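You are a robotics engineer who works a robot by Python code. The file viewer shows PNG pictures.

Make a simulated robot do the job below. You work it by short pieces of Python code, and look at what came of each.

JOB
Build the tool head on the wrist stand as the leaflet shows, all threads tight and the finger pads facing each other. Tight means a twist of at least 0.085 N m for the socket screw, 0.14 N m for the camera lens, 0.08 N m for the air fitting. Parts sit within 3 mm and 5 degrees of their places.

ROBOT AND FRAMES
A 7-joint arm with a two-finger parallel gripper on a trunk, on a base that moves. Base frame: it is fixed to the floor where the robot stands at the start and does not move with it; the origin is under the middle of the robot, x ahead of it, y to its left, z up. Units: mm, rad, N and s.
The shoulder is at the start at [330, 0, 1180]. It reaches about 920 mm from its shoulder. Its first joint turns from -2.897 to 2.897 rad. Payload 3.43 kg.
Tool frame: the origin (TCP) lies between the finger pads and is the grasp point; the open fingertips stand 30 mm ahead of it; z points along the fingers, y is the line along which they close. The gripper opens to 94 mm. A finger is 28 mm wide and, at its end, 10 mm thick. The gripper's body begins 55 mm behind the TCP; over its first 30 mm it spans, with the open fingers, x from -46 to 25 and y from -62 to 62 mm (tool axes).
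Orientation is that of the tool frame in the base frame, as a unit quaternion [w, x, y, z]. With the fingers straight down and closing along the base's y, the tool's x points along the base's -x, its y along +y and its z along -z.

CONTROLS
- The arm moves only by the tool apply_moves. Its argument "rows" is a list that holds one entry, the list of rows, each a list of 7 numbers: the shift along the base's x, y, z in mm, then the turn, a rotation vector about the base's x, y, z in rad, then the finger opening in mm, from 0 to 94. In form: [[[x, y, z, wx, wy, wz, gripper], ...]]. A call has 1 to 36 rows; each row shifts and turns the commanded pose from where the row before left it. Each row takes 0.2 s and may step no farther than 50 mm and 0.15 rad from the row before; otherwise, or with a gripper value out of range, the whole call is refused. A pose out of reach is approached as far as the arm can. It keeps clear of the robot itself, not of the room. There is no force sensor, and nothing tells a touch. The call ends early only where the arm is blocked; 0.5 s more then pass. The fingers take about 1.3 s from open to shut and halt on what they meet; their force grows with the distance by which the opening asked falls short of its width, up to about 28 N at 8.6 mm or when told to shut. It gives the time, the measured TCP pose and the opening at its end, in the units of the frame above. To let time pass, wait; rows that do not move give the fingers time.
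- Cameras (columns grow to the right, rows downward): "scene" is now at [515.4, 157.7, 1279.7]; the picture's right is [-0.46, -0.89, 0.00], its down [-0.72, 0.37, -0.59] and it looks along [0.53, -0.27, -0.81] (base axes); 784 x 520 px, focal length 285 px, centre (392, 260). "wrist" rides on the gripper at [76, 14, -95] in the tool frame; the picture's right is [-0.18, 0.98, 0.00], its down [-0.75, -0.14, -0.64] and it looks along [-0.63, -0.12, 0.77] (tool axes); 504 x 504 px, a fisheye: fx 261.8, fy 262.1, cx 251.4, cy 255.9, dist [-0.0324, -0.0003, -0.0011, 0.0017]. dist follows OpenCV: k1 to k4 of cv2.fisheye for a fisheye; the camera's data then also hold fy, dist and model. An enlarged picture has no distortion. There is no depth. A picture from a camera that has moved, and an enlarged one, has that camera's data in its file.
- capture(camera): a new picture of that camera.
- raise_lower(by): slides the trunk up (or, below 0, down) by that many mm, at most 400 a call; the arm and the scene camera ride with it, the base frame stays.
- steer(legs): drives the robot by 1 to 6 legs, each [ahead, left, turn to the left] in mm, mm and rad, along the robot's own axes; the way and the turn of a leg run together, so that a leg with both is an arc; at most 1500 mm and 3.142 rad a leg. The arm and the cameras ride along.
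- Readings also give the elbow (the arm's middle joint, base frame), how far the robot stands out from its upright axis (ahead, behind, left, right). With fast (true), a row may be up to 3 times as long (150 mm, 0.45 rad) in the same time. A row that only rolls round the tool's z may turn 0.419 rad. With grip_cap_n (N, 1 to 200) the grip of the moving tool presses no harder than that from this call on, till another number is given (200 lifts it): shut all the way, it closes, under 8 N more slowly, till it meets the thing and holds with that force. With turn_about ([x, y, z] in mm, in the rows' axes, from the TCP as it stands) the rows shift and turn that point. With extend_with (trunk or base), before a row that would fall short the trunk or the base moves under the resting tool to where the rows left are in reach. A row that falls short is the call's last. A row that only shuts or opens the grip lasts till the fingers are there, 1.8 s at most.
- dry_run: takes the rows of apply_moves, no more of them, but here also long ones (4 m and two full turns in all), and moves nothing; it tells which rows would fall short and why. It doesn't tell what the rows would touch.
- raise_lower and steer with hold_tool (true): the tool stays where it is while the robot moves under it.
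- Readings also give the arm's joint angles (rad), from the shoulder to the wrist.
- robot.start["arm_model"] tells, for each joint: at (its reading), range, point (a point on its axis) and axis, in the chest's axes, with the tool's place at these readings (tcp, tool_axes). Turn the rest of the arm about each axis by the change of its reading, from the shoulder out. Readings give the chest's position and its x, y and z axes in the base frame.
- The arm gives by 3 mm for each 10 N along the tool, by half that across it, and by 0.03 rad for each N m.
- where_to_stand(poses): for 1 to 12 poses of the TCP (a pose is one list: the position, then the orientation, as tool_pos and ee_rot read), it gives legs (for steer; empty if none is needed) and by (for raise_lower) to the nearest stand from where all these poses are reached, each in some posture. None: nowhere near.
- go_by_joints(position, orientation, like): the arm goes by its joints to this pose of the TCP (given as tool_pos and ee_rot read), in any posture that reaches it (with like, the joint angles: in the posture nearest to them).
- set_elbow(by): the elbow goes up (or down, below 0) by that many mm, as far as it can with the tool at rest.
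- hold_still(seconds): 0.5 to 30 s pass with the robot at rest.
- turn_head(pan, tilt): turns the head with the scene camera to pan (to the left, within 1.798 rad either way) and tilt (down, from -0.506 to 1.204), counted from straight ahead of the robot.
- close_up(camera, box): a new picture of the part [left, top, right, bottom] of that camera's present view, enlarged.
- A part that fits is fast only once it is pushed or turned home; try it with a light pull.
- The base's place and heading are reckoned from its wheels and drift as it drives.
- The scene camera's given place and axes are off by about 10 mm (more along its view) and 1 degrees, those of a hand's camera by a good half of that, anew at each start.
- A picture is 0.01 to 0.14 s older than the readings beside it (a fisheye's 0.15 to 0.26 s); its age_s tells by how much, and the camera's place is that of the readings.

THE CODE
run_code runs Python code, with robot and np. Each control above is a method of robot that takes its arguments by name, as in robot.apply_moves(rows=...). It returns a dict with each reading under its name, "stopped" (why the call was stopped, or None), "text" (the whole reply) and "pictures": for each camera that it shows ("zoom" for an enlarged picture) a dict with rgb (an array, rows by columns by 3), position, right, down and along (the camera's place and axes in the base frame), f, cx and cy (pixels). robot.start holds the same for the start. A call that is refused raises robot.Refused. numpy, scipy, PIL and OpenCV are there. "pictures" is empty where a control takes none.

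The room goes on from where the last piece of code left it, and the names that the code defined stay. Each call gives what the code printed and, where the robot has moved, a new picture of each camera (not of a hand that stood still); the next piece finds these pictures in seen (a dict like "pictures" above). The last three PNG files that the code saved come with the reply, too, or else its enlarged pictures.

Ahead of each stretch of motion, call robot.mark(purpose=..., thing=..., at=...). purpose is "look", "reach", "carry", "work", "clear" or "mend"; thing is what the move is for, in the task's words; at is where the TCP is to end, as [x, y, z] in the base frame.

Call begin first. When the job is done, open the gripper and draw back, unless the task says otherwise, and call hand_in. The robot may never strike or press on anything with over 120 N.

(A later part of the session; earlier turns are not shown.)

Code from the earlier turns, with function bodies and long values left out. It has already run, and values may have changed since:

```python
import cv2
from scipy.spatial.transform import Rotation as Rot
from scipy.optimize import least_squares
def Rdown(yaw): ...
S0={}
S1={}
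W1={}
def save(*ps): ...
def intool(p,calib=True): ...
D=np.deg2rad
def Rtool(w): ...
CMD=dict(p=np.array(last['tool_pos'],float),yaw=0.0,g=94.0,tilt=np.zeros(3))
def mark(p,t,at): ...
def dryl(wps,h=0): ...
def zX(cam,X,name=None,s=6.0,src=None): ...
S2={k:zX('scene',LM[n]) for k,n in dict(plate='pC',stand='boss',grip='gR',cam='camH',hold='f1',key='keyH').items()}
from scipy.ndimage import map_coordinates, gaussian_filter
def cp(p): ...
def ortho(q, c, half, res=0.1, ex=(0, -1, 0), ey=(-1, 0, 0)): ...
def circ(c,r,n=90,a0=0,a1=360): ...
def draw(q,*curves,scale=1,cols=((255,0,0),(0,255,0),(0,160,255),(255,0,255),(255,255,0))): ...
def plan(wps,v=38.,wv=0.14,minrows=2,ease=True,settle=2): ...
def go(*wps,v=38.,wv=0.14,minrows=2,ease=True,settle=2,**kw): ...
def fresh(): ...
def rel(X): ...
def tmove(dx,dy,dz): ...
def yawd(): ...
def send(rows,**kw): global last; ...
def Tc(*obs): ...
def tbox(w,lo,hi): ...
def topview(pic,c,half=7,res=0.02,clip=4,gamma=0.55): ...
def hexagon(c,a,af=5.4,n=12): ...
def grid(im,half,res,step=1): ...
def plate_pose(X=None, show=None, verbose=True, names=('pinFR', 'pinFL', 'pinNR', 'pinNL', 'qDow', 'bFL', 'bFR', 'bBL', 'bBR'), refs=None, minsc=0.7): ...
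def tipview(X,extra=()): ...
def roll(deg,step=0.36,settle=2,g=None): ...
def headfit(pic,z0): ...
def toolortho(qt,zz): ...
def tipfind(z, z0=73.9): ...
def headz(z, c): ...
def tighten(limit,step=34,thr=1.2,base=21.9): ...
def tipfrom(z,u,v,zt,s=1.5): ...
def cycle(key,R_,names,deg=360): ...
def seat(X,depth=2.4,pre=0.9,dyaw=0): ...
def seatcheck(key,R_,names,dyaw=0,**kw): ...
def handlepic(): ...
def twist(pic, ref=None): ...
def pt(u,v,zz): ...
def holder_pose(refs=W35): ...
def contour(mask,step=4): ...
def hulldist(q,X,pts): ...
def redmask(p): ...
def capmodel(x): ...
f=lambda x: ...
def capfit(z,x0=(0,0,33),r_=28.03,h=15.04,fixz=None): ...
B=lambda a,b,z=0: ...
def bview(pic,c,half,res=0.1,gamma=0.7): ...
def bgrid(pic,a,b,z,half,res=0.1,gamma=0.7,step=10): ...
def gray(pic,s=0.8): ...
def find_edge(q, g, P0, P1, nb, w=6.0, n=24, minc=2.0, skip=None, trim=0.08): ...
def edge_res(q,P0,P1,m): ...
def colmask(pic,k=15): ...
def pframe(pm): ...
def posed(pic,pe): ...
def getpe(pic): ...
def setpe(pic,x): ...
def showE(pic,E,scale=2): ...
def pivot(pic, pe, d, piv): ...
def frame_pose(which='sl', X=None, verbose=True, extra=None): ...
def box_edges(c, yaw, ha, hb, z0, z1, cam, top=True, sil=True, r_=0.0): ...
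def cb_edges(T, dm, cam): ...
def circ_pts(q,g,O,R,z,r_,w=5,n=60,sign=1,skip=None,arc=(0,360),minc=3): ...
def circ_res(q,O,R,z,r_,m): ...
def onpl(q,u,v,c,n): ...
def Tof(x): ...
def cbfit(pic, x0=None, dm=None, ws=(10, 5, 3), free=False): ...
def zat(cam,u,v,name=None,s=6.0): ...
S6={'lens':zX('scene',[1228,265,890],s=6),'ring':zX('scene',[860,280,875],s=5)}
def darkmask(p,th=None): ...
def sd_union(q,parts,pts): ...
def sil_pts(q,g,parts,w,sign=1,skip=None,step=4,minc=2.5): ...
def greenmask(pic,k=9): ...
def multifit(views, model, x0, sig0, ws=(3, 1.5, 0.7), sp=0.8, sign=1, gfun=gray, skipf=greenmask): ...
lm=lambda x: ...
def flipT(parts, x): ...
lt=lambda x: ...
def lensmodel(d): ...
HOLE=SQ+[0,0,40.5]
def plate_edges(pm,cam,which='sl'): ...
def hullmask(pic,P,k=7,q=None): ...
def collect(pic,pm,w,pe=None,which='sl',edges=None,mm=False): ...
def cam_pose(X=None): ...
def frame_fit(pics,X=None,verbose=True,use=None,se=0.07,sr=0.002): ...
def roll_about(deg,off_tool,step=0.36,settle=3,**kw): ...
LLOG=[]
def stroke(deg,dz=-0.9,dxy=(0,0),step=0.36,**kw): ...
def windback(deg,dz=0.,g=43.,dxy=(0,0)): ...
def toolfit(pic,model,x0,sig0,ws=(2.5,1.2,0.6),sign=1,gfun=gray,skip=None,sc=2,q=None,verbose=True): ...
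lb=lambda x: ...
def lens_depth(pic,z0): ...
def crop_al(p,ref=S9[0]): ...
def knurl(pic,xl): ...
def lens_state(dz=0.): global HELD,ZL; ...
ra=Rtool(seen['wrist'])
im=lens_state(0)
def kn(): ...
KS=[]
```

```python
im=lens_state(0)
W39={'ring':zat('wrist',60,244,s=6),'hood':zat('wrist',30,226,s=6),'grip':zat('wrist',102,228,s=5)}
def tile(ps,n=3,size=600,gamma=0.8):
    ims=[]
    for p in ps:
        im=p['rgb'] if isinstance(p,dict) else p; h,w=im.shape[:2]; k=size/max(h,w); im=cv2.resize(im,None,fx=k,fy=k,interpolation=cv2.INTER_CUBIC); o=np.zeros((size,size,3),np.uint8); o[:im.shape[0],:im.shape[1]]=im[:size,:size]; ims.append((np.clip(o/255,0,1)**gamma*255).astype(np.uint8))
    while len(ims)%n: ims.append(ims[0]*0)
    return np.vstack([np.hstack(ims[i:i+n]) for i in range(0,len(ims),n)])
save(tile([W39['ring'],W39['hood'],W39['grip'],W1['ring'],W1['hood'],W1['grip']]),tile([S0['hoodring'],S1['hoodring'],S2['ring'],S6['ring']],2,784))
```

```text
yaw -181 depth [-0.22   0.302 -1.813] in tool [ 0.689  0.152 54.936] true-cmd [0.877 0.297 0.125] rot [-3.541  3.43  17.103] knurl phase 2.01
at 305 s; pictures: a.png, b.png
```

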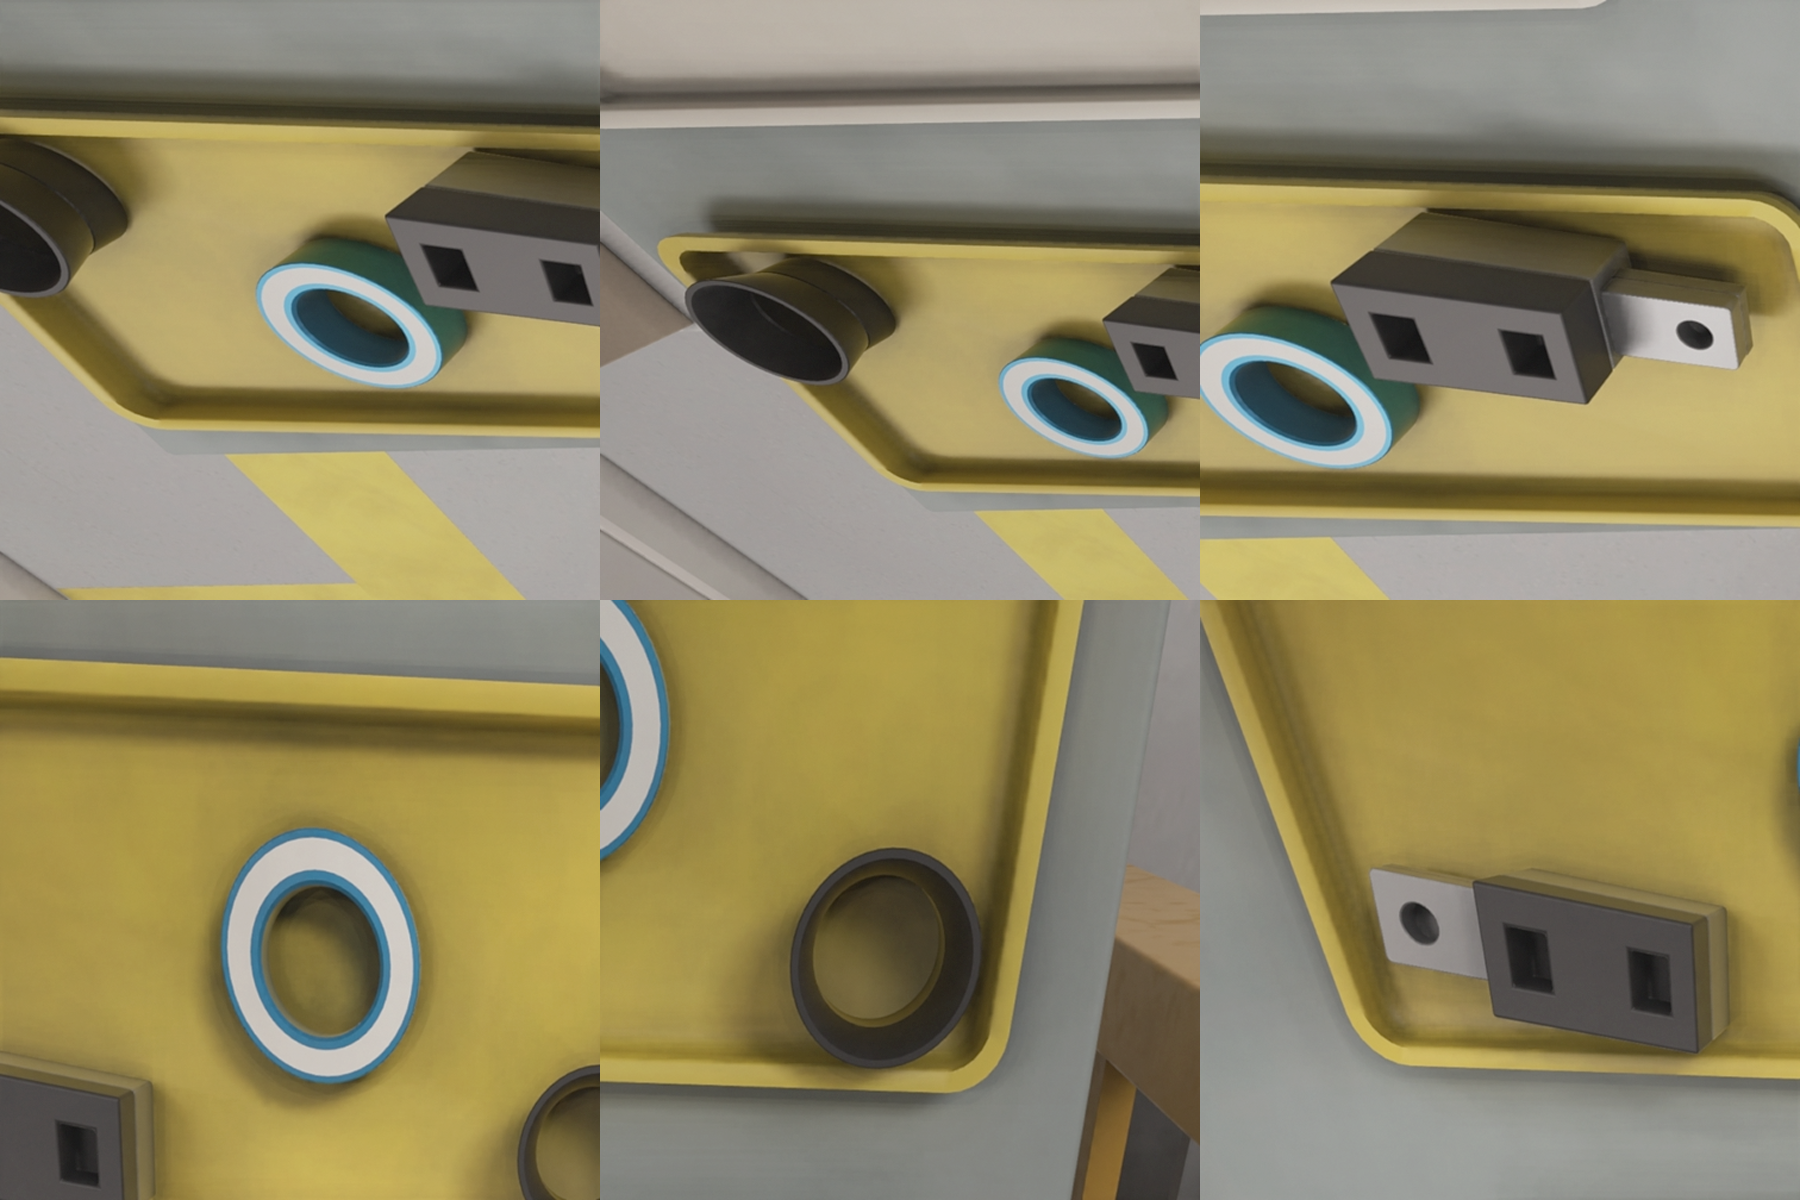

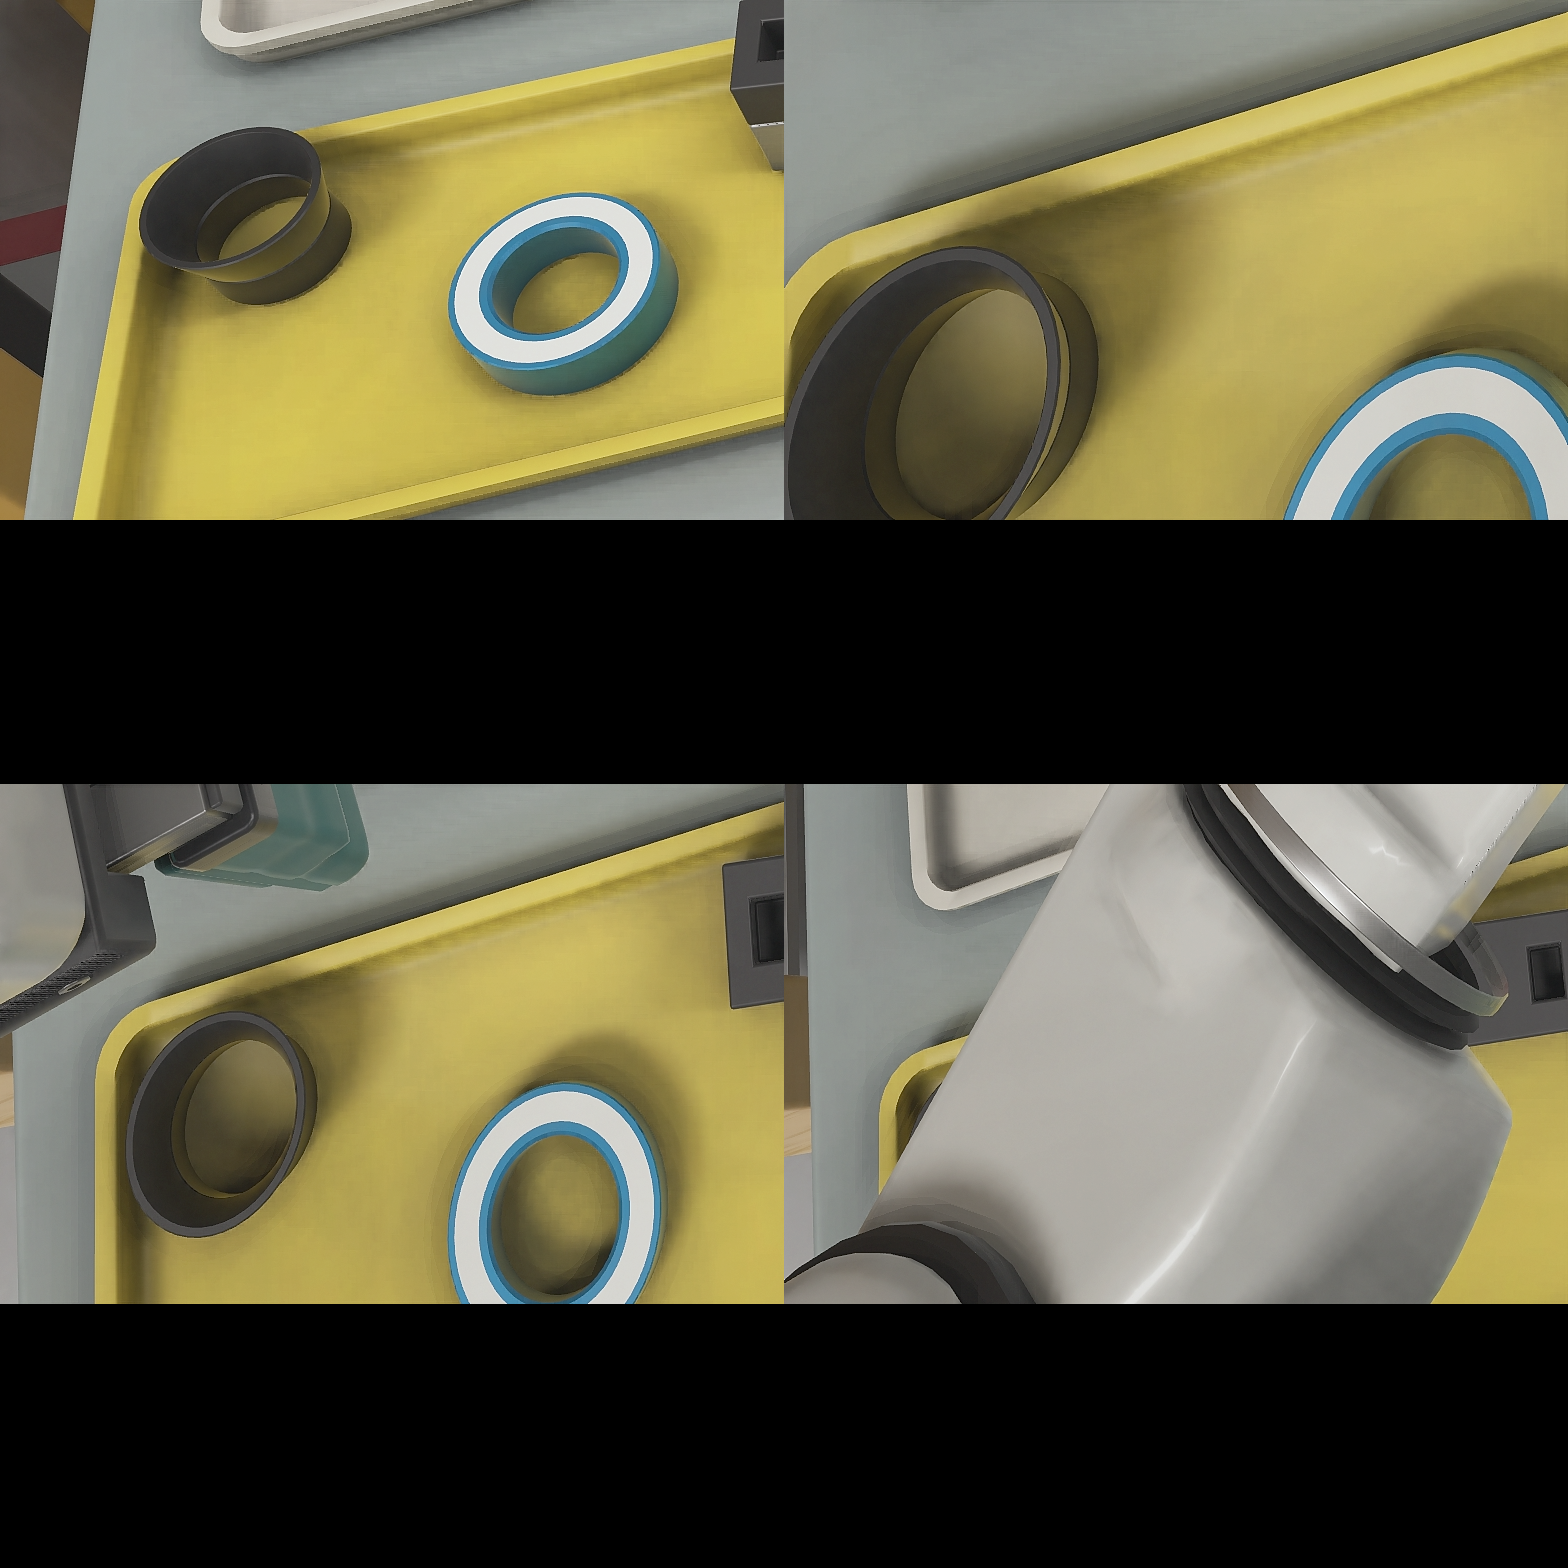

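```python
def redch(p,s=0.8): return gaussian_filter(np.sqrt(p['rgb'][...,0].astype(float)/255)*255,s)
def bluech(p,s=0.8): return gaussian_filter(np.sqrt(p['rgb'][...,2].astype(float)/255)*255,s)
Xr,e=Tc((W1['ring'],(320*.84,355*.84)),(W39['ring'],(349*.84,324*.84)),(S0['hoodring'],(555,281)),(S2['ring'],(555,1212-784))); print(Xr,e)
Xh,e=Tc((W1['hood'],(286*.84,358*.84)),(W39['hood'],(168*.84,331*.84)),(S0['hoodring'],(231,198)),(S2['ring'],(217,1124-784))); print(Xh,e)
I3=np.eye(3)
def circfit(views,c0,circs,ws=(2.5,1.2,0.6),sp=0.8,free_r=True):
    # circs: list of (dz, r, gray function, sign); centre c0; returns centre, radii
    nr=len(circs); x=np.r_[c0,[c[1] for c in circs],np.zeros(3*len(views))]; Q=[cp(p) for p in views]; G=[[c[2](p) for c in circs] for p in views]; r0=x[3:3+nr].copy()
    def qq(j,x): q=Q[j].copy(); q['position']=q['position']+x[3+nr+3*j:6+nr+3*j]; return q
    for w in ws:
        ob=[[circ_pts(qq(j,x),G[j][i],x[:3],I3,c[0],x[3+i],w=max(2.5,w*Q[j]['f']/np.linalg.norm(Q[j]['position']-x[:3])),n=40,sign=c[3]) for i,c in enumerate(circs)] for j in range(len(views))]
        rs=lambda x: np.concatenate([circ_res(qq(j,x),x[:3],I3,c[0],x[3+i],ob[j][i]) for j in range(len(views)) for i,c in enumerate(circs)]+[x[3+nr:]/sp*2,(x[3:3+nr]-r0)*(0.01 if free_r else 100)])
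        s=least_squares(rs,x,x_scale='jac',loss='cauchy',f_scale=max(0.5,w),max_nfev=10); x=s.x
    print(x[:3+nr],'med',round(np.median(np.abs(s.fun)),2),x[3+nr:].reshape(-1,3).round(1).tolist())
    return x[:3],x[3:3+nr],x[3+nr:].reshape(-1,3)
rv=[W1['ring'],W39['ring'],S0['hoodring'],S2['ring']]
RC,rr,sh=circfit(rv,Xr,[(0,27.5,redch,-1),(0,20,redch,1)])
save(tile([draw(cp(p),circ(RC,rr[0]),circ(RC,rr[1]),circ(RC,29.5),circ(RC,17.3),circ([RC[0],RC[1],864.7],29.5),circ(Xh,25),circ([Xh[0],Xh[1],864.7],20)) for p in rv],2,784))
```

```text
[835.061 257.809 878.562] [1.66 0.48 0.42 1.12]
[896.445 331.171 890.758] [0.46 0.54 0.68 0.35]
[835.222 257.633 880.822  27.01   20.386] med 0.09 [[-0.1, 0.2, -0.0], [1.3, -0.1, 1.4], [0.1, -0.0, -0.0], [-0.0, -0.0, -0.0]]
at 305 s; pictures: a.png
```

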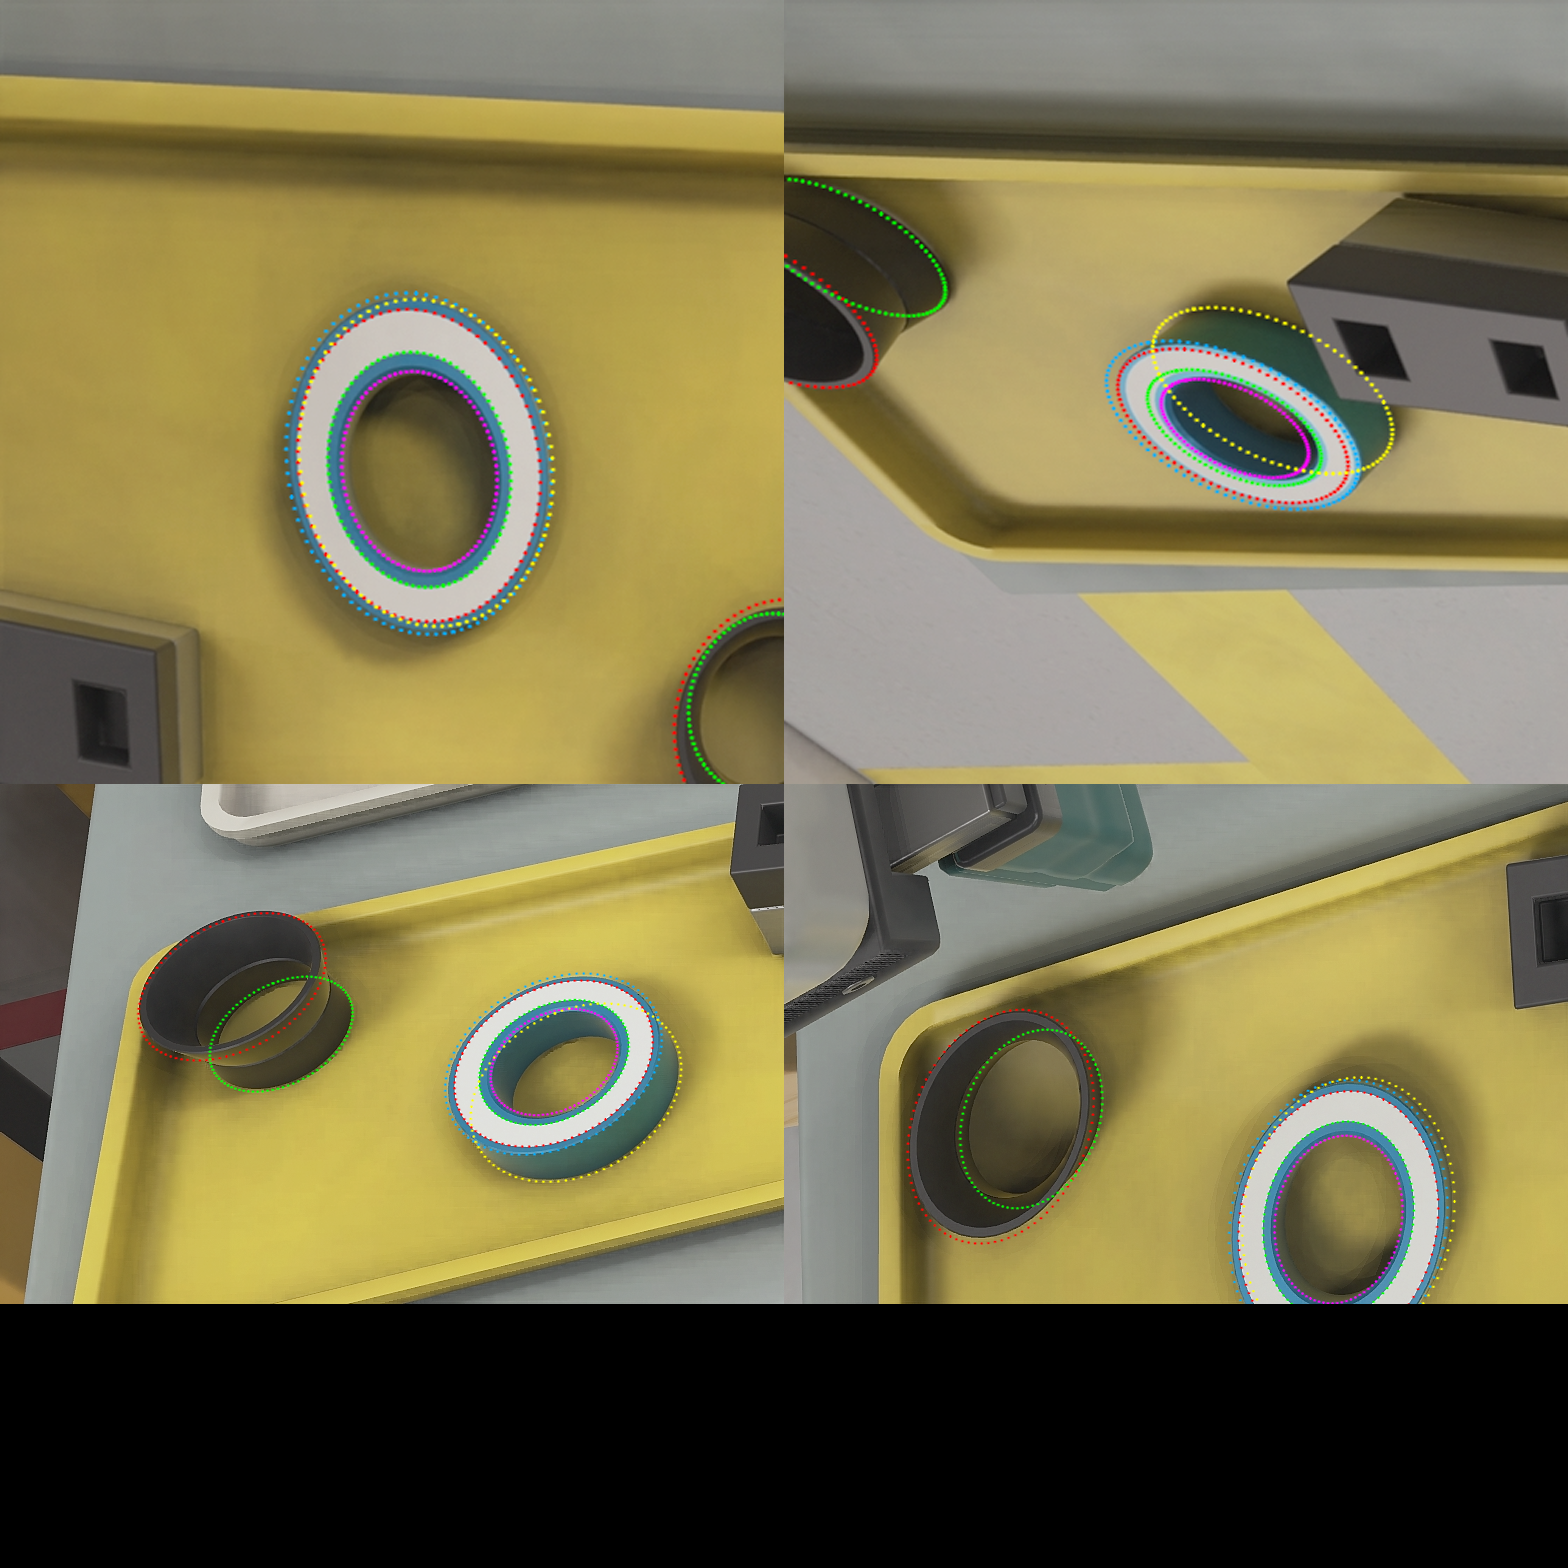

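```python
def hoodmodel(d):
    rb,zc,rt,H=d[:4]
    return [np.vstack([circ([0,0,0],rb,72),circ([0,0,zc],rb,72)]),np.vstack([circ([0,0,zc],rb,72),circ([0,0,H-0.3],rt,72),circ([0,0,H],rt-0.3,72)])]
hm=lambda x:[m+[x[0],x[1],864.7] for m in hoodmodel(x[2:])]
HX,im,_=multifit([W1['hood'],W39['hood'],S0['hoodring'],S2['ring']],hm,np.r_[896.4,331.2,19.7,10,24,26],np.r_[3,3,1,3,1,2],skipf=None,ws=(1.5,0.8,0.6))
def tv(pic,c,half,res=0.25,step=20):
    im=ortho(cp(pic),c,half,res,ex=(1,0,0),ey=(0,-1,0)).copy(); n=im.shape[0]
    for t in np.arange(np.ceil((c[0]-half)/step)*step,c[0]+half,step):
        x=int(round((t-c[0])/res+n/2)); im[::6,min(x,n-1)]=(255,0,0); cv2.putText(im,'%g'%t,(x+2,12),0,0.4,(255,0,0),1)
    for t in np.arange(np.ceil((c[1]-half)/step)*step,c[1]+half,step):
        y=int(round(-(t-c[1])/res+n/2)); im[min(y,n-1),::6]=(255,0,0); cv2.putText(im,'%g'%t,(2,y-2),0,0.4,(255,0,0),1)
    return im
save(im,np.hstack([tv(S0['hoodring'],[860,285,875],100),tv(S2['ring'],[860,285,875],100)]))
```

```text
[897.002 330.763  19.98   13.879  24.338  26.846] med 0.13 [111, 79, 102, 122]
[[-0.1, 0.1, -0.0], [1.3, 0.1, 0.4], [-8.9, -4.1, 10.0], [0.0, -0.4, -0.0]]
at 305 s; pictures: a.png, b.png
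```

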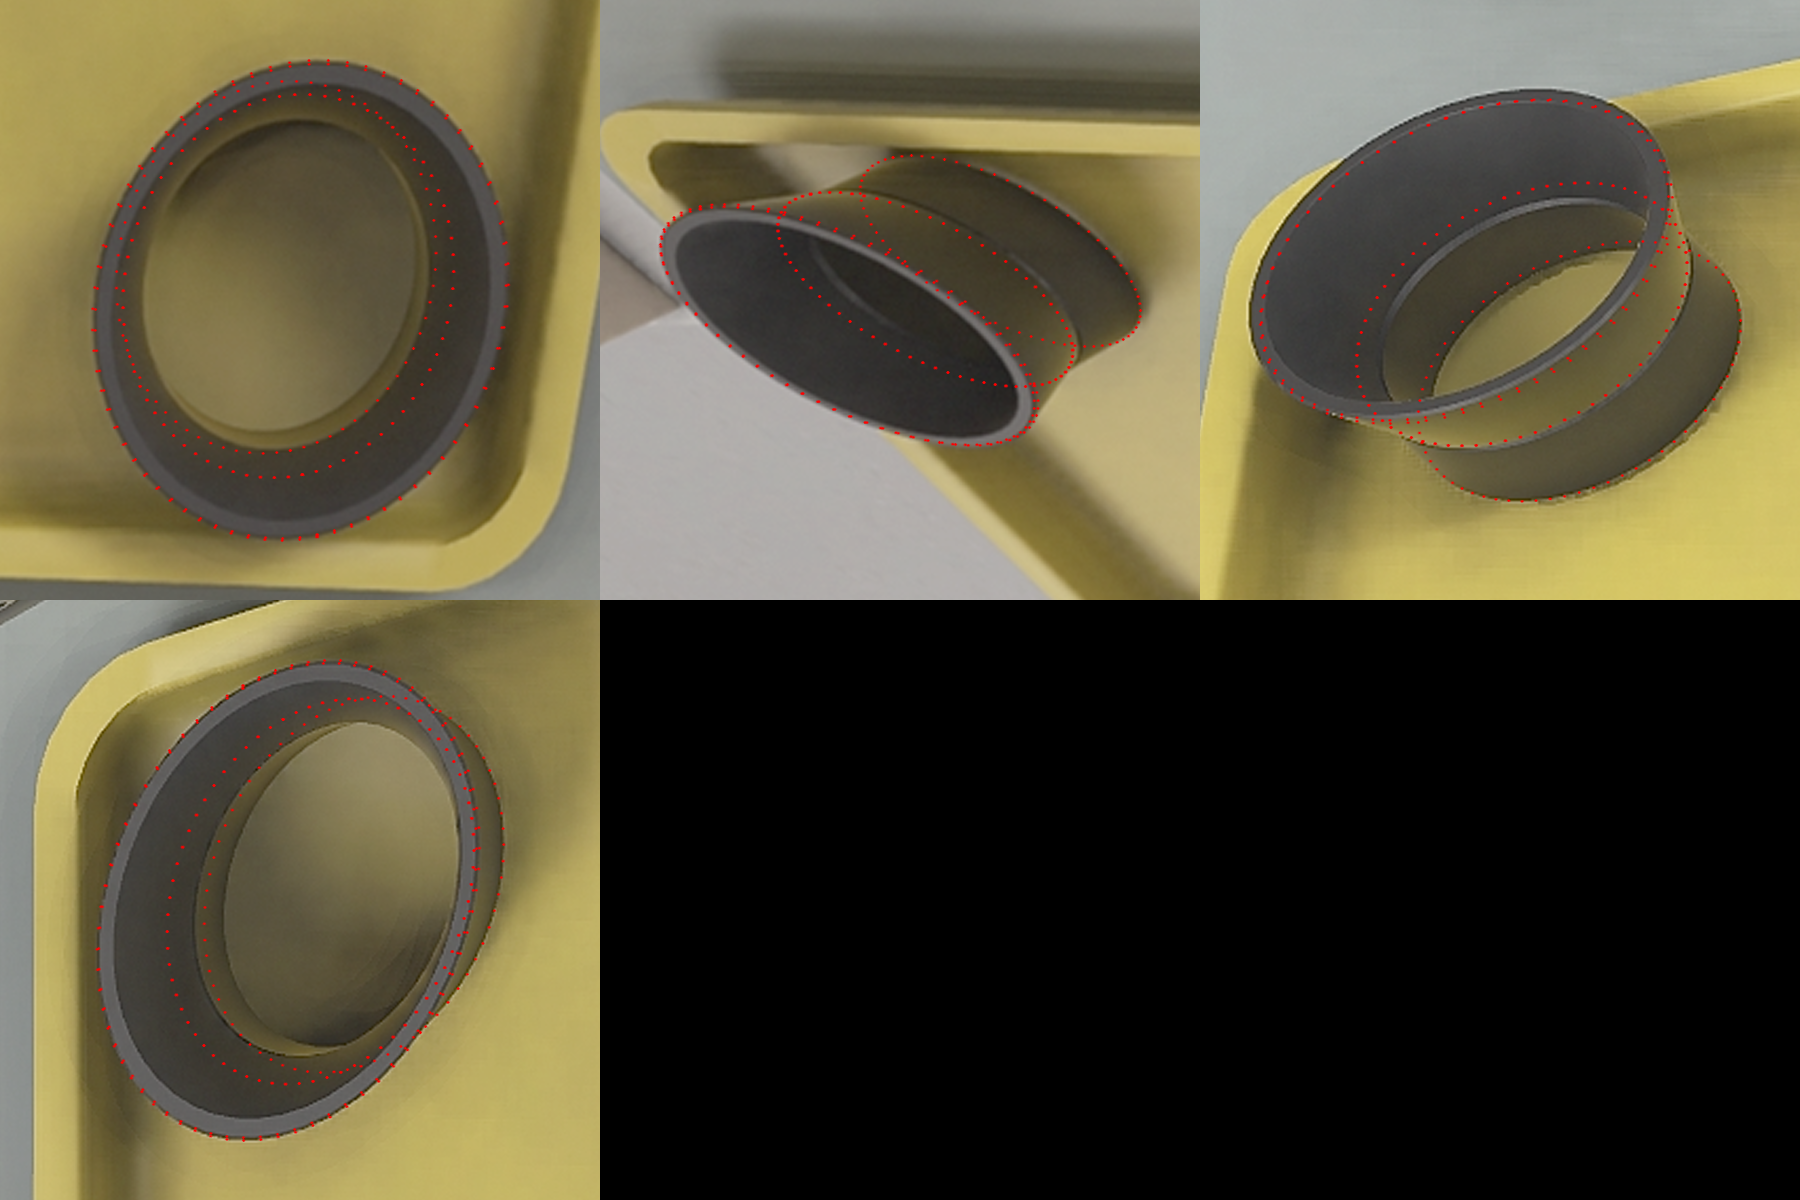

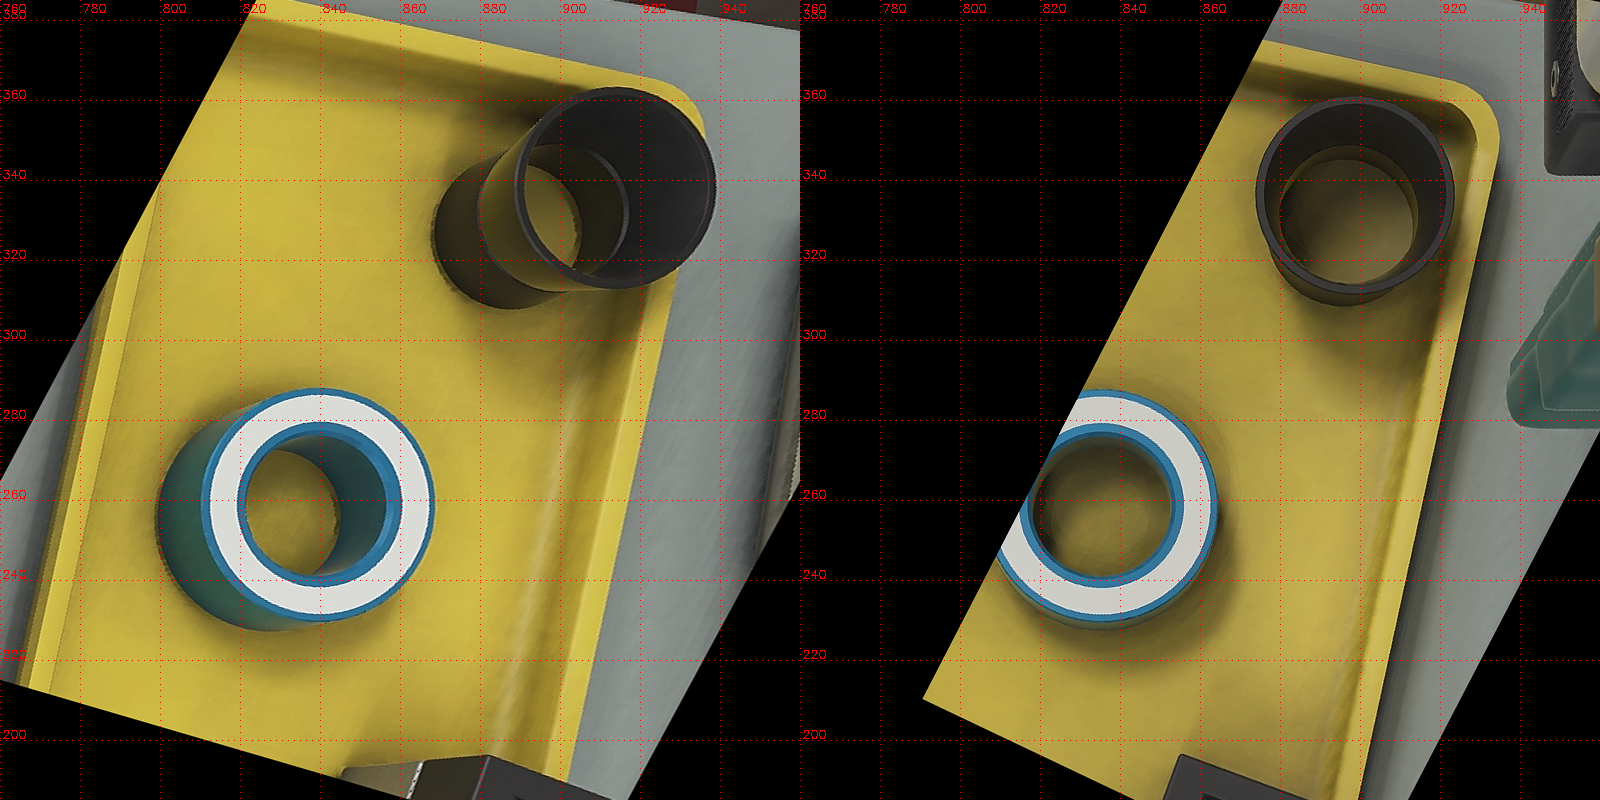

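```python
Y=-110.; HELD=[]
print(dryl([(900,-54,1075,-175),(835,257.6,925,Y),(835,257.6,897,Y)]))
mark('clear','camera lens',[900,-54,1075])
send([[0,0,0,0,0,0,68.]],grip_cap_n=200)
mark('reach','ring light',[835.2,257.6,897.7])
go((899.7,-53,1068,-178,68),(890,-5,1082,-168,68),(848,190,1010,-122,68),(835,255,945,-111,68),(834.5,257,922,Y,68),settle=4)
zw=zX('wrist',RC,s=2.6)
save(draw(cp(zw),circ(RC,rr[0]),circ(RC,rr[1]),circ([RC[0],RC[1],864.7],28.5),scale=2),zX('scene',HOLE+[0,0,15],s=6))
```

```text
(3, 'every row is in reach')
t 306.2 cmd [ 899.74  -54.14 1040.7 ] yaw -180.75 | tool-cmd [0.3 0.9 1. ] viacam [-0.2  1.9  1.1] rot [ 2.  -2.   5.1] [ 4.5 -0.3  5.9] open 68.0 q [-0.962, 1.491, 1.993, 2.372, -1.201, -1.346, 1.677] stopped None
t 309.9 cmd [834.5 257.  922. ] yaw -110.00 | tool-cmd [ 1.4 -1.2  0.2] viacam [ 4.  -0.3  0.6] rot [-2.8  0.5  0.9] [-4.2  1.3  2.7] open 68.0 q [-2.0, 1.304, 2.101, 1.93, -1.108, -1.199, 1.826] stopped None
at 310 s; pictures: scene, wrist, a.png, b.png
```

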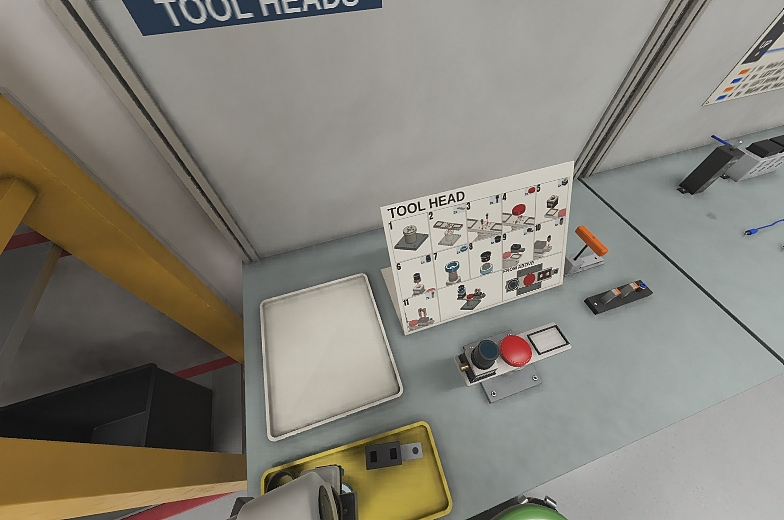

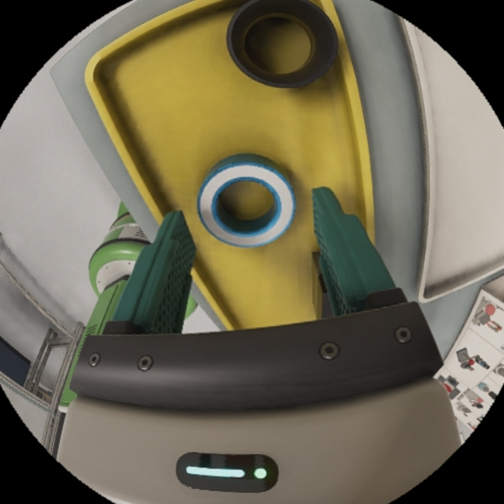

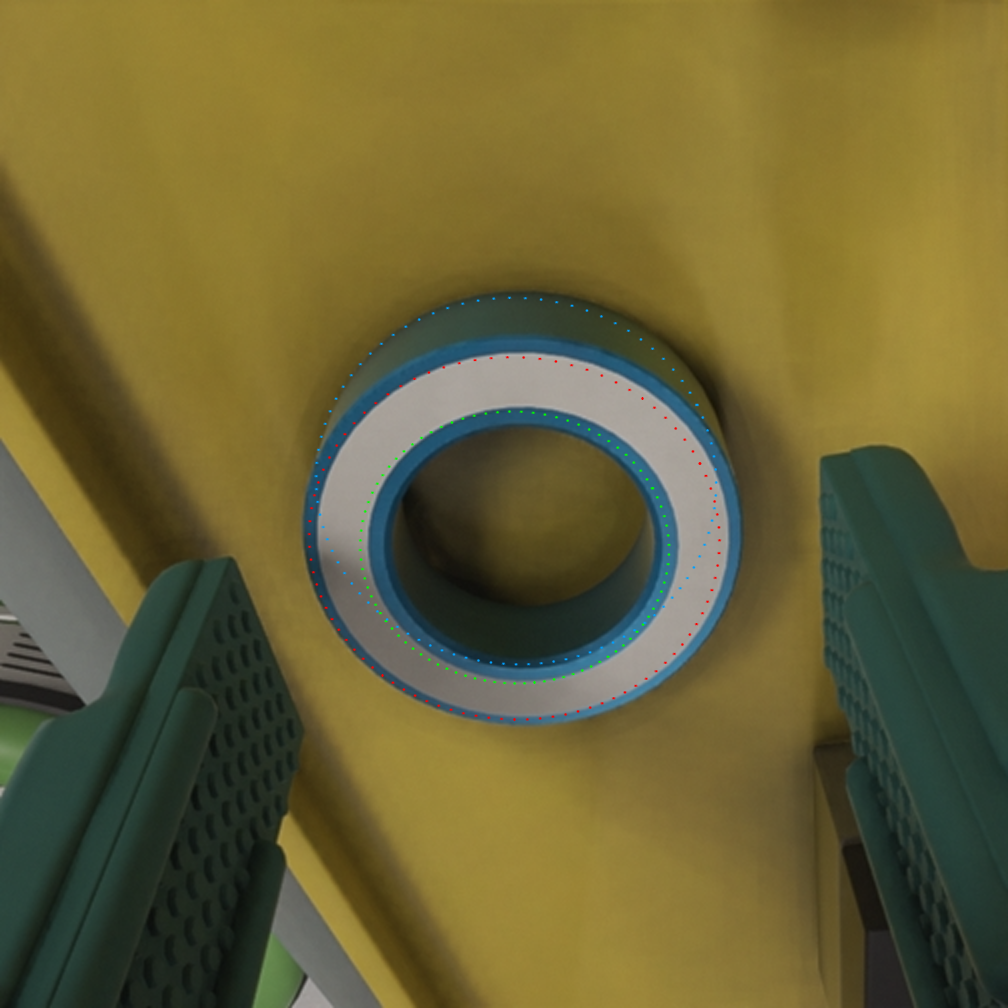

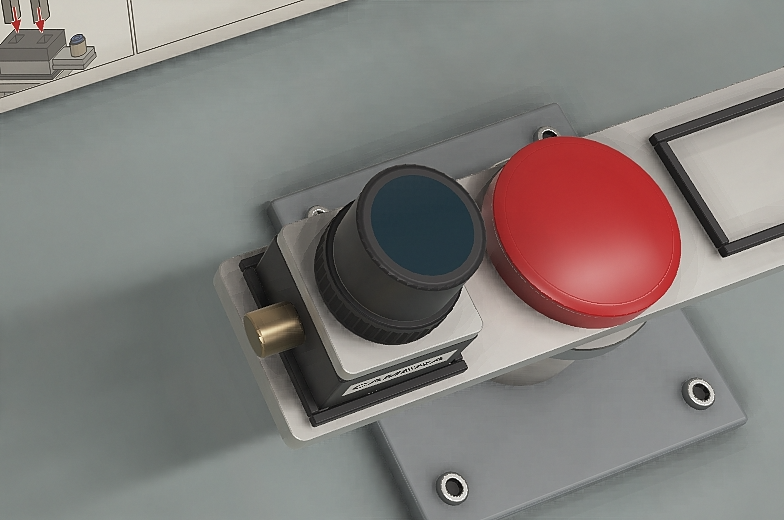

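```python
W40={'ring':zw,'hood':zat('wrist',283,45,s=3.6)}; S10={'lens':zX('scene',HOLE+[0,0,15],s=6),'grip':zX('scene',[853,144,890],s=6)}
RC,rr,sh=circfit([zw,W1['ring'],W39['ring'],S0['hoodring'],S2['ring']],RC,[(0,27.0,redch,-1),(0,20.4,redch,1)],sp=1.2)
def tcirc(pic,x0,circs,sig0=(3,3,3,3,3),ws=(2,1,0.5),skip=None,verbose=True,q=None,arcs=None):
    # circles on one axis, in the tool frame: x=(centre of the reference plane, lean in mrad); dz counts upward
    qt=intool(pic) if q is None else q; sk=greenmask(pic,11) if skip is None else skip; x0=np.array(x0,float); x=x0.copy(); sig0=np.array(sig0,float); G=[c[2](pic) for c in circs]
    F=np.diag([-1.,1,-1]) if q is None else I3
    T=lambda x:(x[:3],Rot.from_rotvec([x[3]/1000,x[4]/1000,0]).as_matrix()@F)
    for w in ws:
        ppm=qt['f']/((x[:3]-qt['position'])@qt['along']); fs=max(0.5,w)
        ob=[circ_pts(qt,G[i],*T(x),c[0],c[1],w=max(2.5,w*ppm),n=72,sign=c[3],skip=sk,arc=c[4] if len(c)>4 else (0,360),minc=1.5) for i,c in enumerate(circs)]
        E=lambda x: np.concatenate([circ_res(qt,*T(x),c[0],c[1],ob[i]) for i,c in enumerate(circs)])
        def rs(x): e=E(x); return np.r_[np.sign(e)*fs*np.sqrt(np.log1p((e/fs)**2))/0.4/np.sqrt(len(e)/12),(x-x0)/sig0]
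        x=least_squares(rs,x,x_scale=sig0,max_nfev=25).x
    if verbose: print('circles',x,'med',round(np.median(np.abs(E(x))),2),[len(o) for o in ob])
    O,R=T(x); q2=dict(qt); q2['rgb']=(np.clip(pic['rgb']/255,0,1)**0.7*255).astype(np.uint8)
    return x,draw(q2,*[O+circ([0,0,c[0]],c[1])@R.T for c in circs],scale=2)
RING=[(0,rr[0],redch,-1),(0,rr[1],redch,1)]
xr,im=tcirc(zw,np.r_[rel(RC-sh[0]),0,0],RING); print(rel(RC-sh[0]))
```

```text
[835.216 257.607 880.936  27.009  20.378] med 0.08 [[-1.3, 0.0, -0.1], [-0.1, 0.1, 0.0], [1.2, -0.1, 1.5], [0.2, -0.0, 0.0], [-0.0, -0.0, -0.0]]
circles [ 0.247 -2.202 41.738  0.031  0.965] med 0.08 [71, 72]
[ 0.303 -2.188 41.624]
at 310 s; pictures: 895_zoom.png, 896_zoom.png, 897_zoom.png
```

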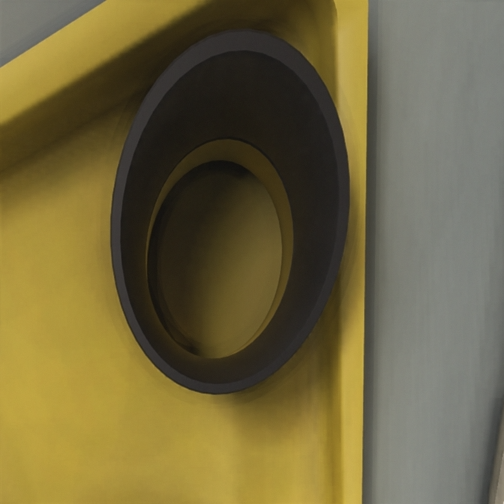

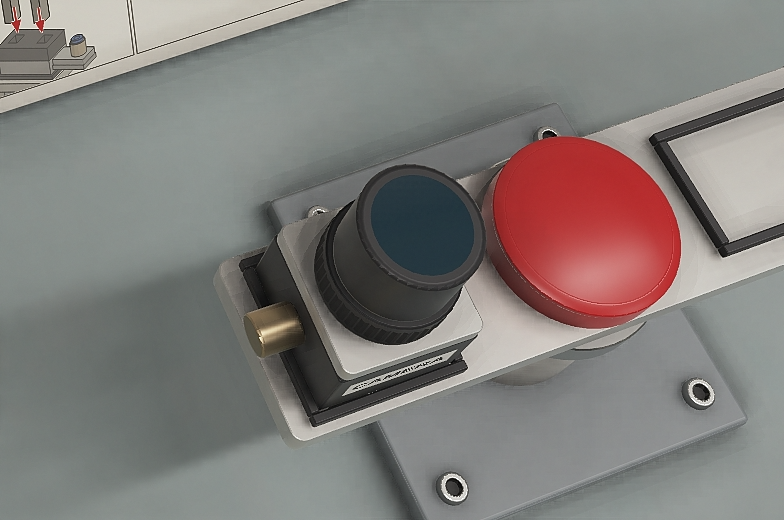

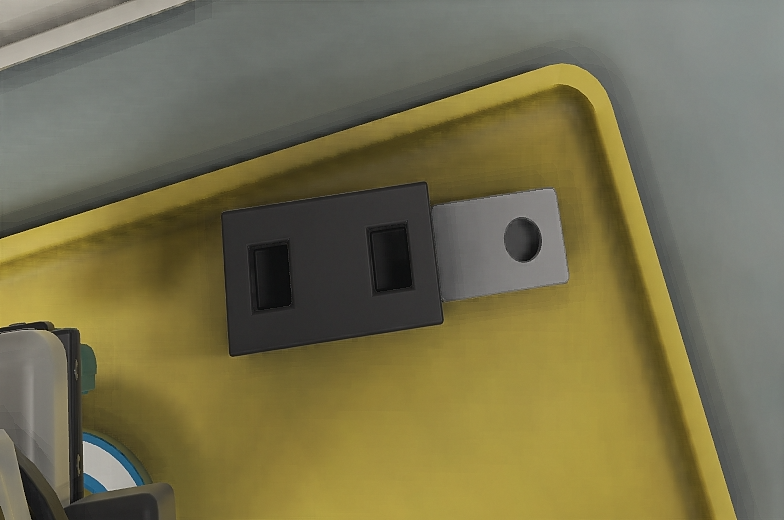

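```python
T=tmove(0.2,-1.2,24.3)
send(plan([(*T,Y,68)],v=9,settle=1)+[[0,0,0,0,0,0,0.]]*4)
zw=zat('wrist',250,218,s=2.8); xr,im=tcirc(zw,[0,0,17.4,0,0],RING,sig0=(3,3,3,10,10)); save(im)
W40['hood2']=zat('wrist',290,30,s=3.6)
```

```text
t 312.8 cmd [833.44 257.6  897.7 ] yaw -110.00 | tool-cmd [-0.8 -0.7  0.8] viacam [ 0.8 -0.8 -0.2] rot [-2.8  0.5  0.9] [-5.9  1.9  3.1] open 55.5 q [-2.0, 1.271, 2.136, 1.881, -1.077, -1.164, 1.843] stopped None
circles [-0.112 -0.184 18.126 -0.105  3.929] med 0.05 [70, 72]
at 313 s; pictures: scene, wrist, a.png
```

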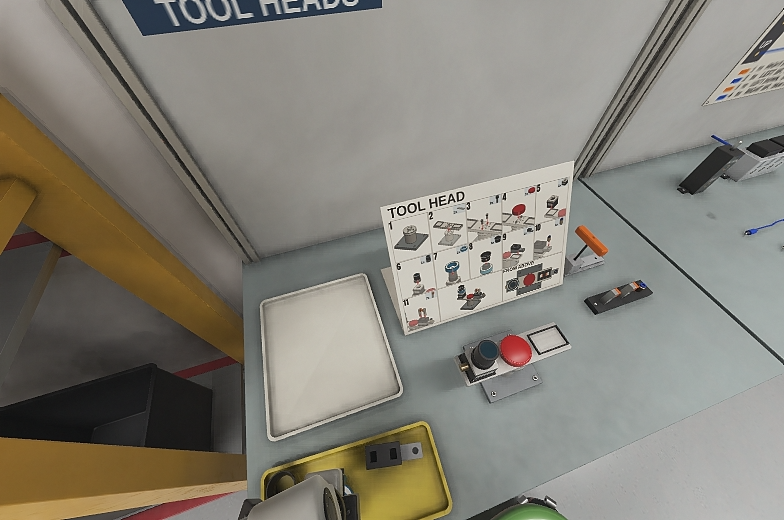

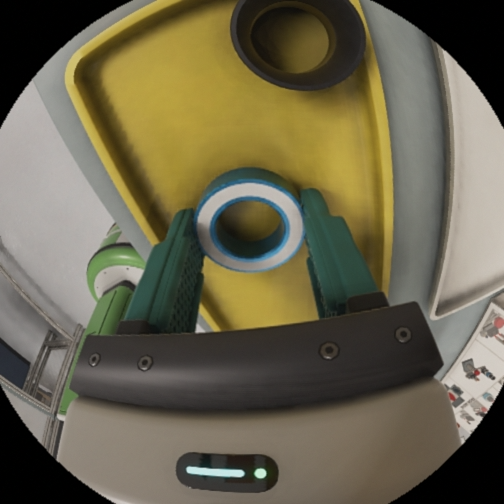

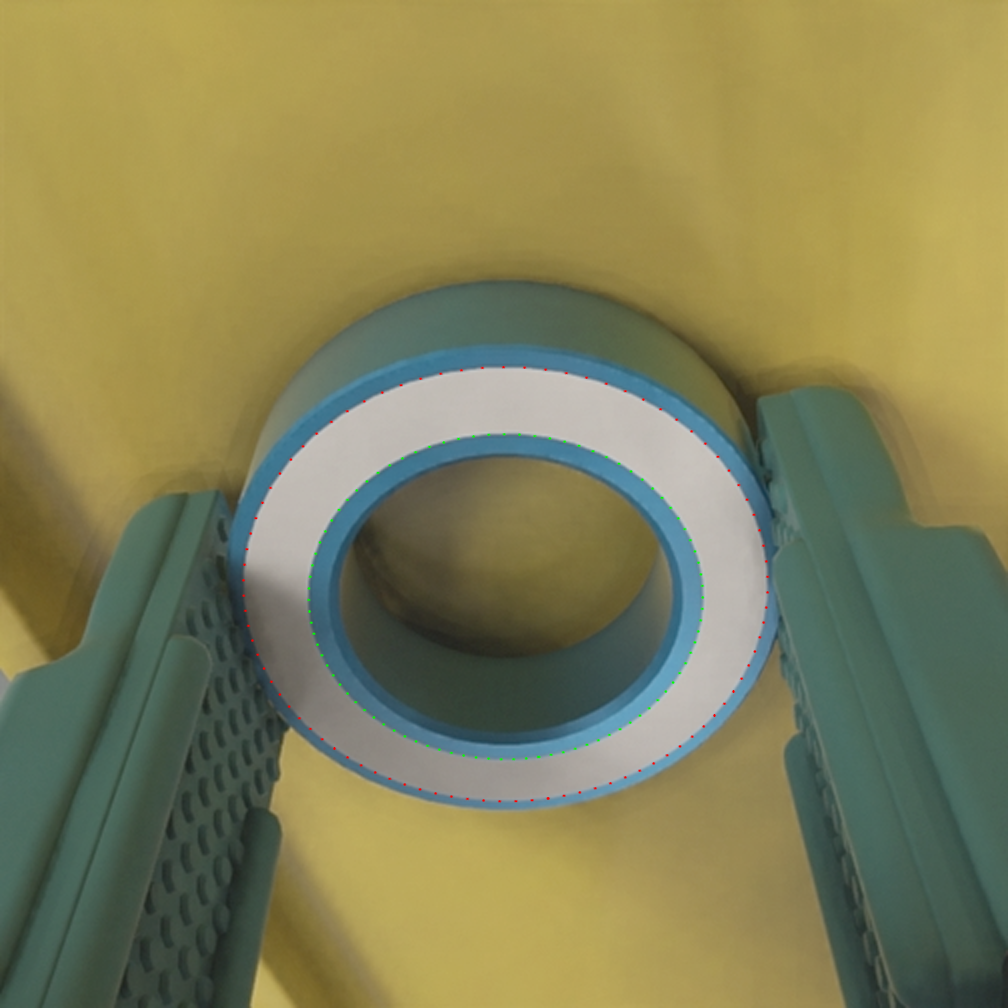

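```python
LTOP=HOLE+[-0.15,0.25,-3.05+48.1]; Y=-110.
T=LTOP+[0,0,4.5]-Rdown(D(Y))@[-0.1,-0.2,34.1]-[1.0,0.2,0.5]; print(T)
mark('carry','ring light',[T[0],T[1],1037.5])
go((835,254,945,Y,0),(850,170,1030,Y,0),(893,-20,1092,Y,0),(T[0],T[1],1083,Y,0),(*T,Y,0),settle=6)
zw=zat('wrist',250,205,s=2.8); xr,im=tcirc(zw,[0,0,18.1,0,0],RING,sig0=(3,3,3,10,10))
save(im,zX('scene',HOLE+[0,0,35],s=6))
```

```text
[ 900.417  -54.411 1070.85 ]
t 316.9 cmd [ 900.42  -54.41 1070.85] yaw -110.00 | tool-cmd [-1.8  3.2 -0.1] viacam [-0.7  3.4 -0.8] rot [-2.8  0.5  0.9] [-5.   1.7  3.7] open 55.5 q [-1.079, 1.285, 1.791, 2.414, -1.22, -1.641, 0.562] stopped None
circles [-0.135 -0.175 18.14   0.302  3.447] med 0.07 [71, 72]
at 317 s; pictures: scene, wrist, a.png, b.png
```

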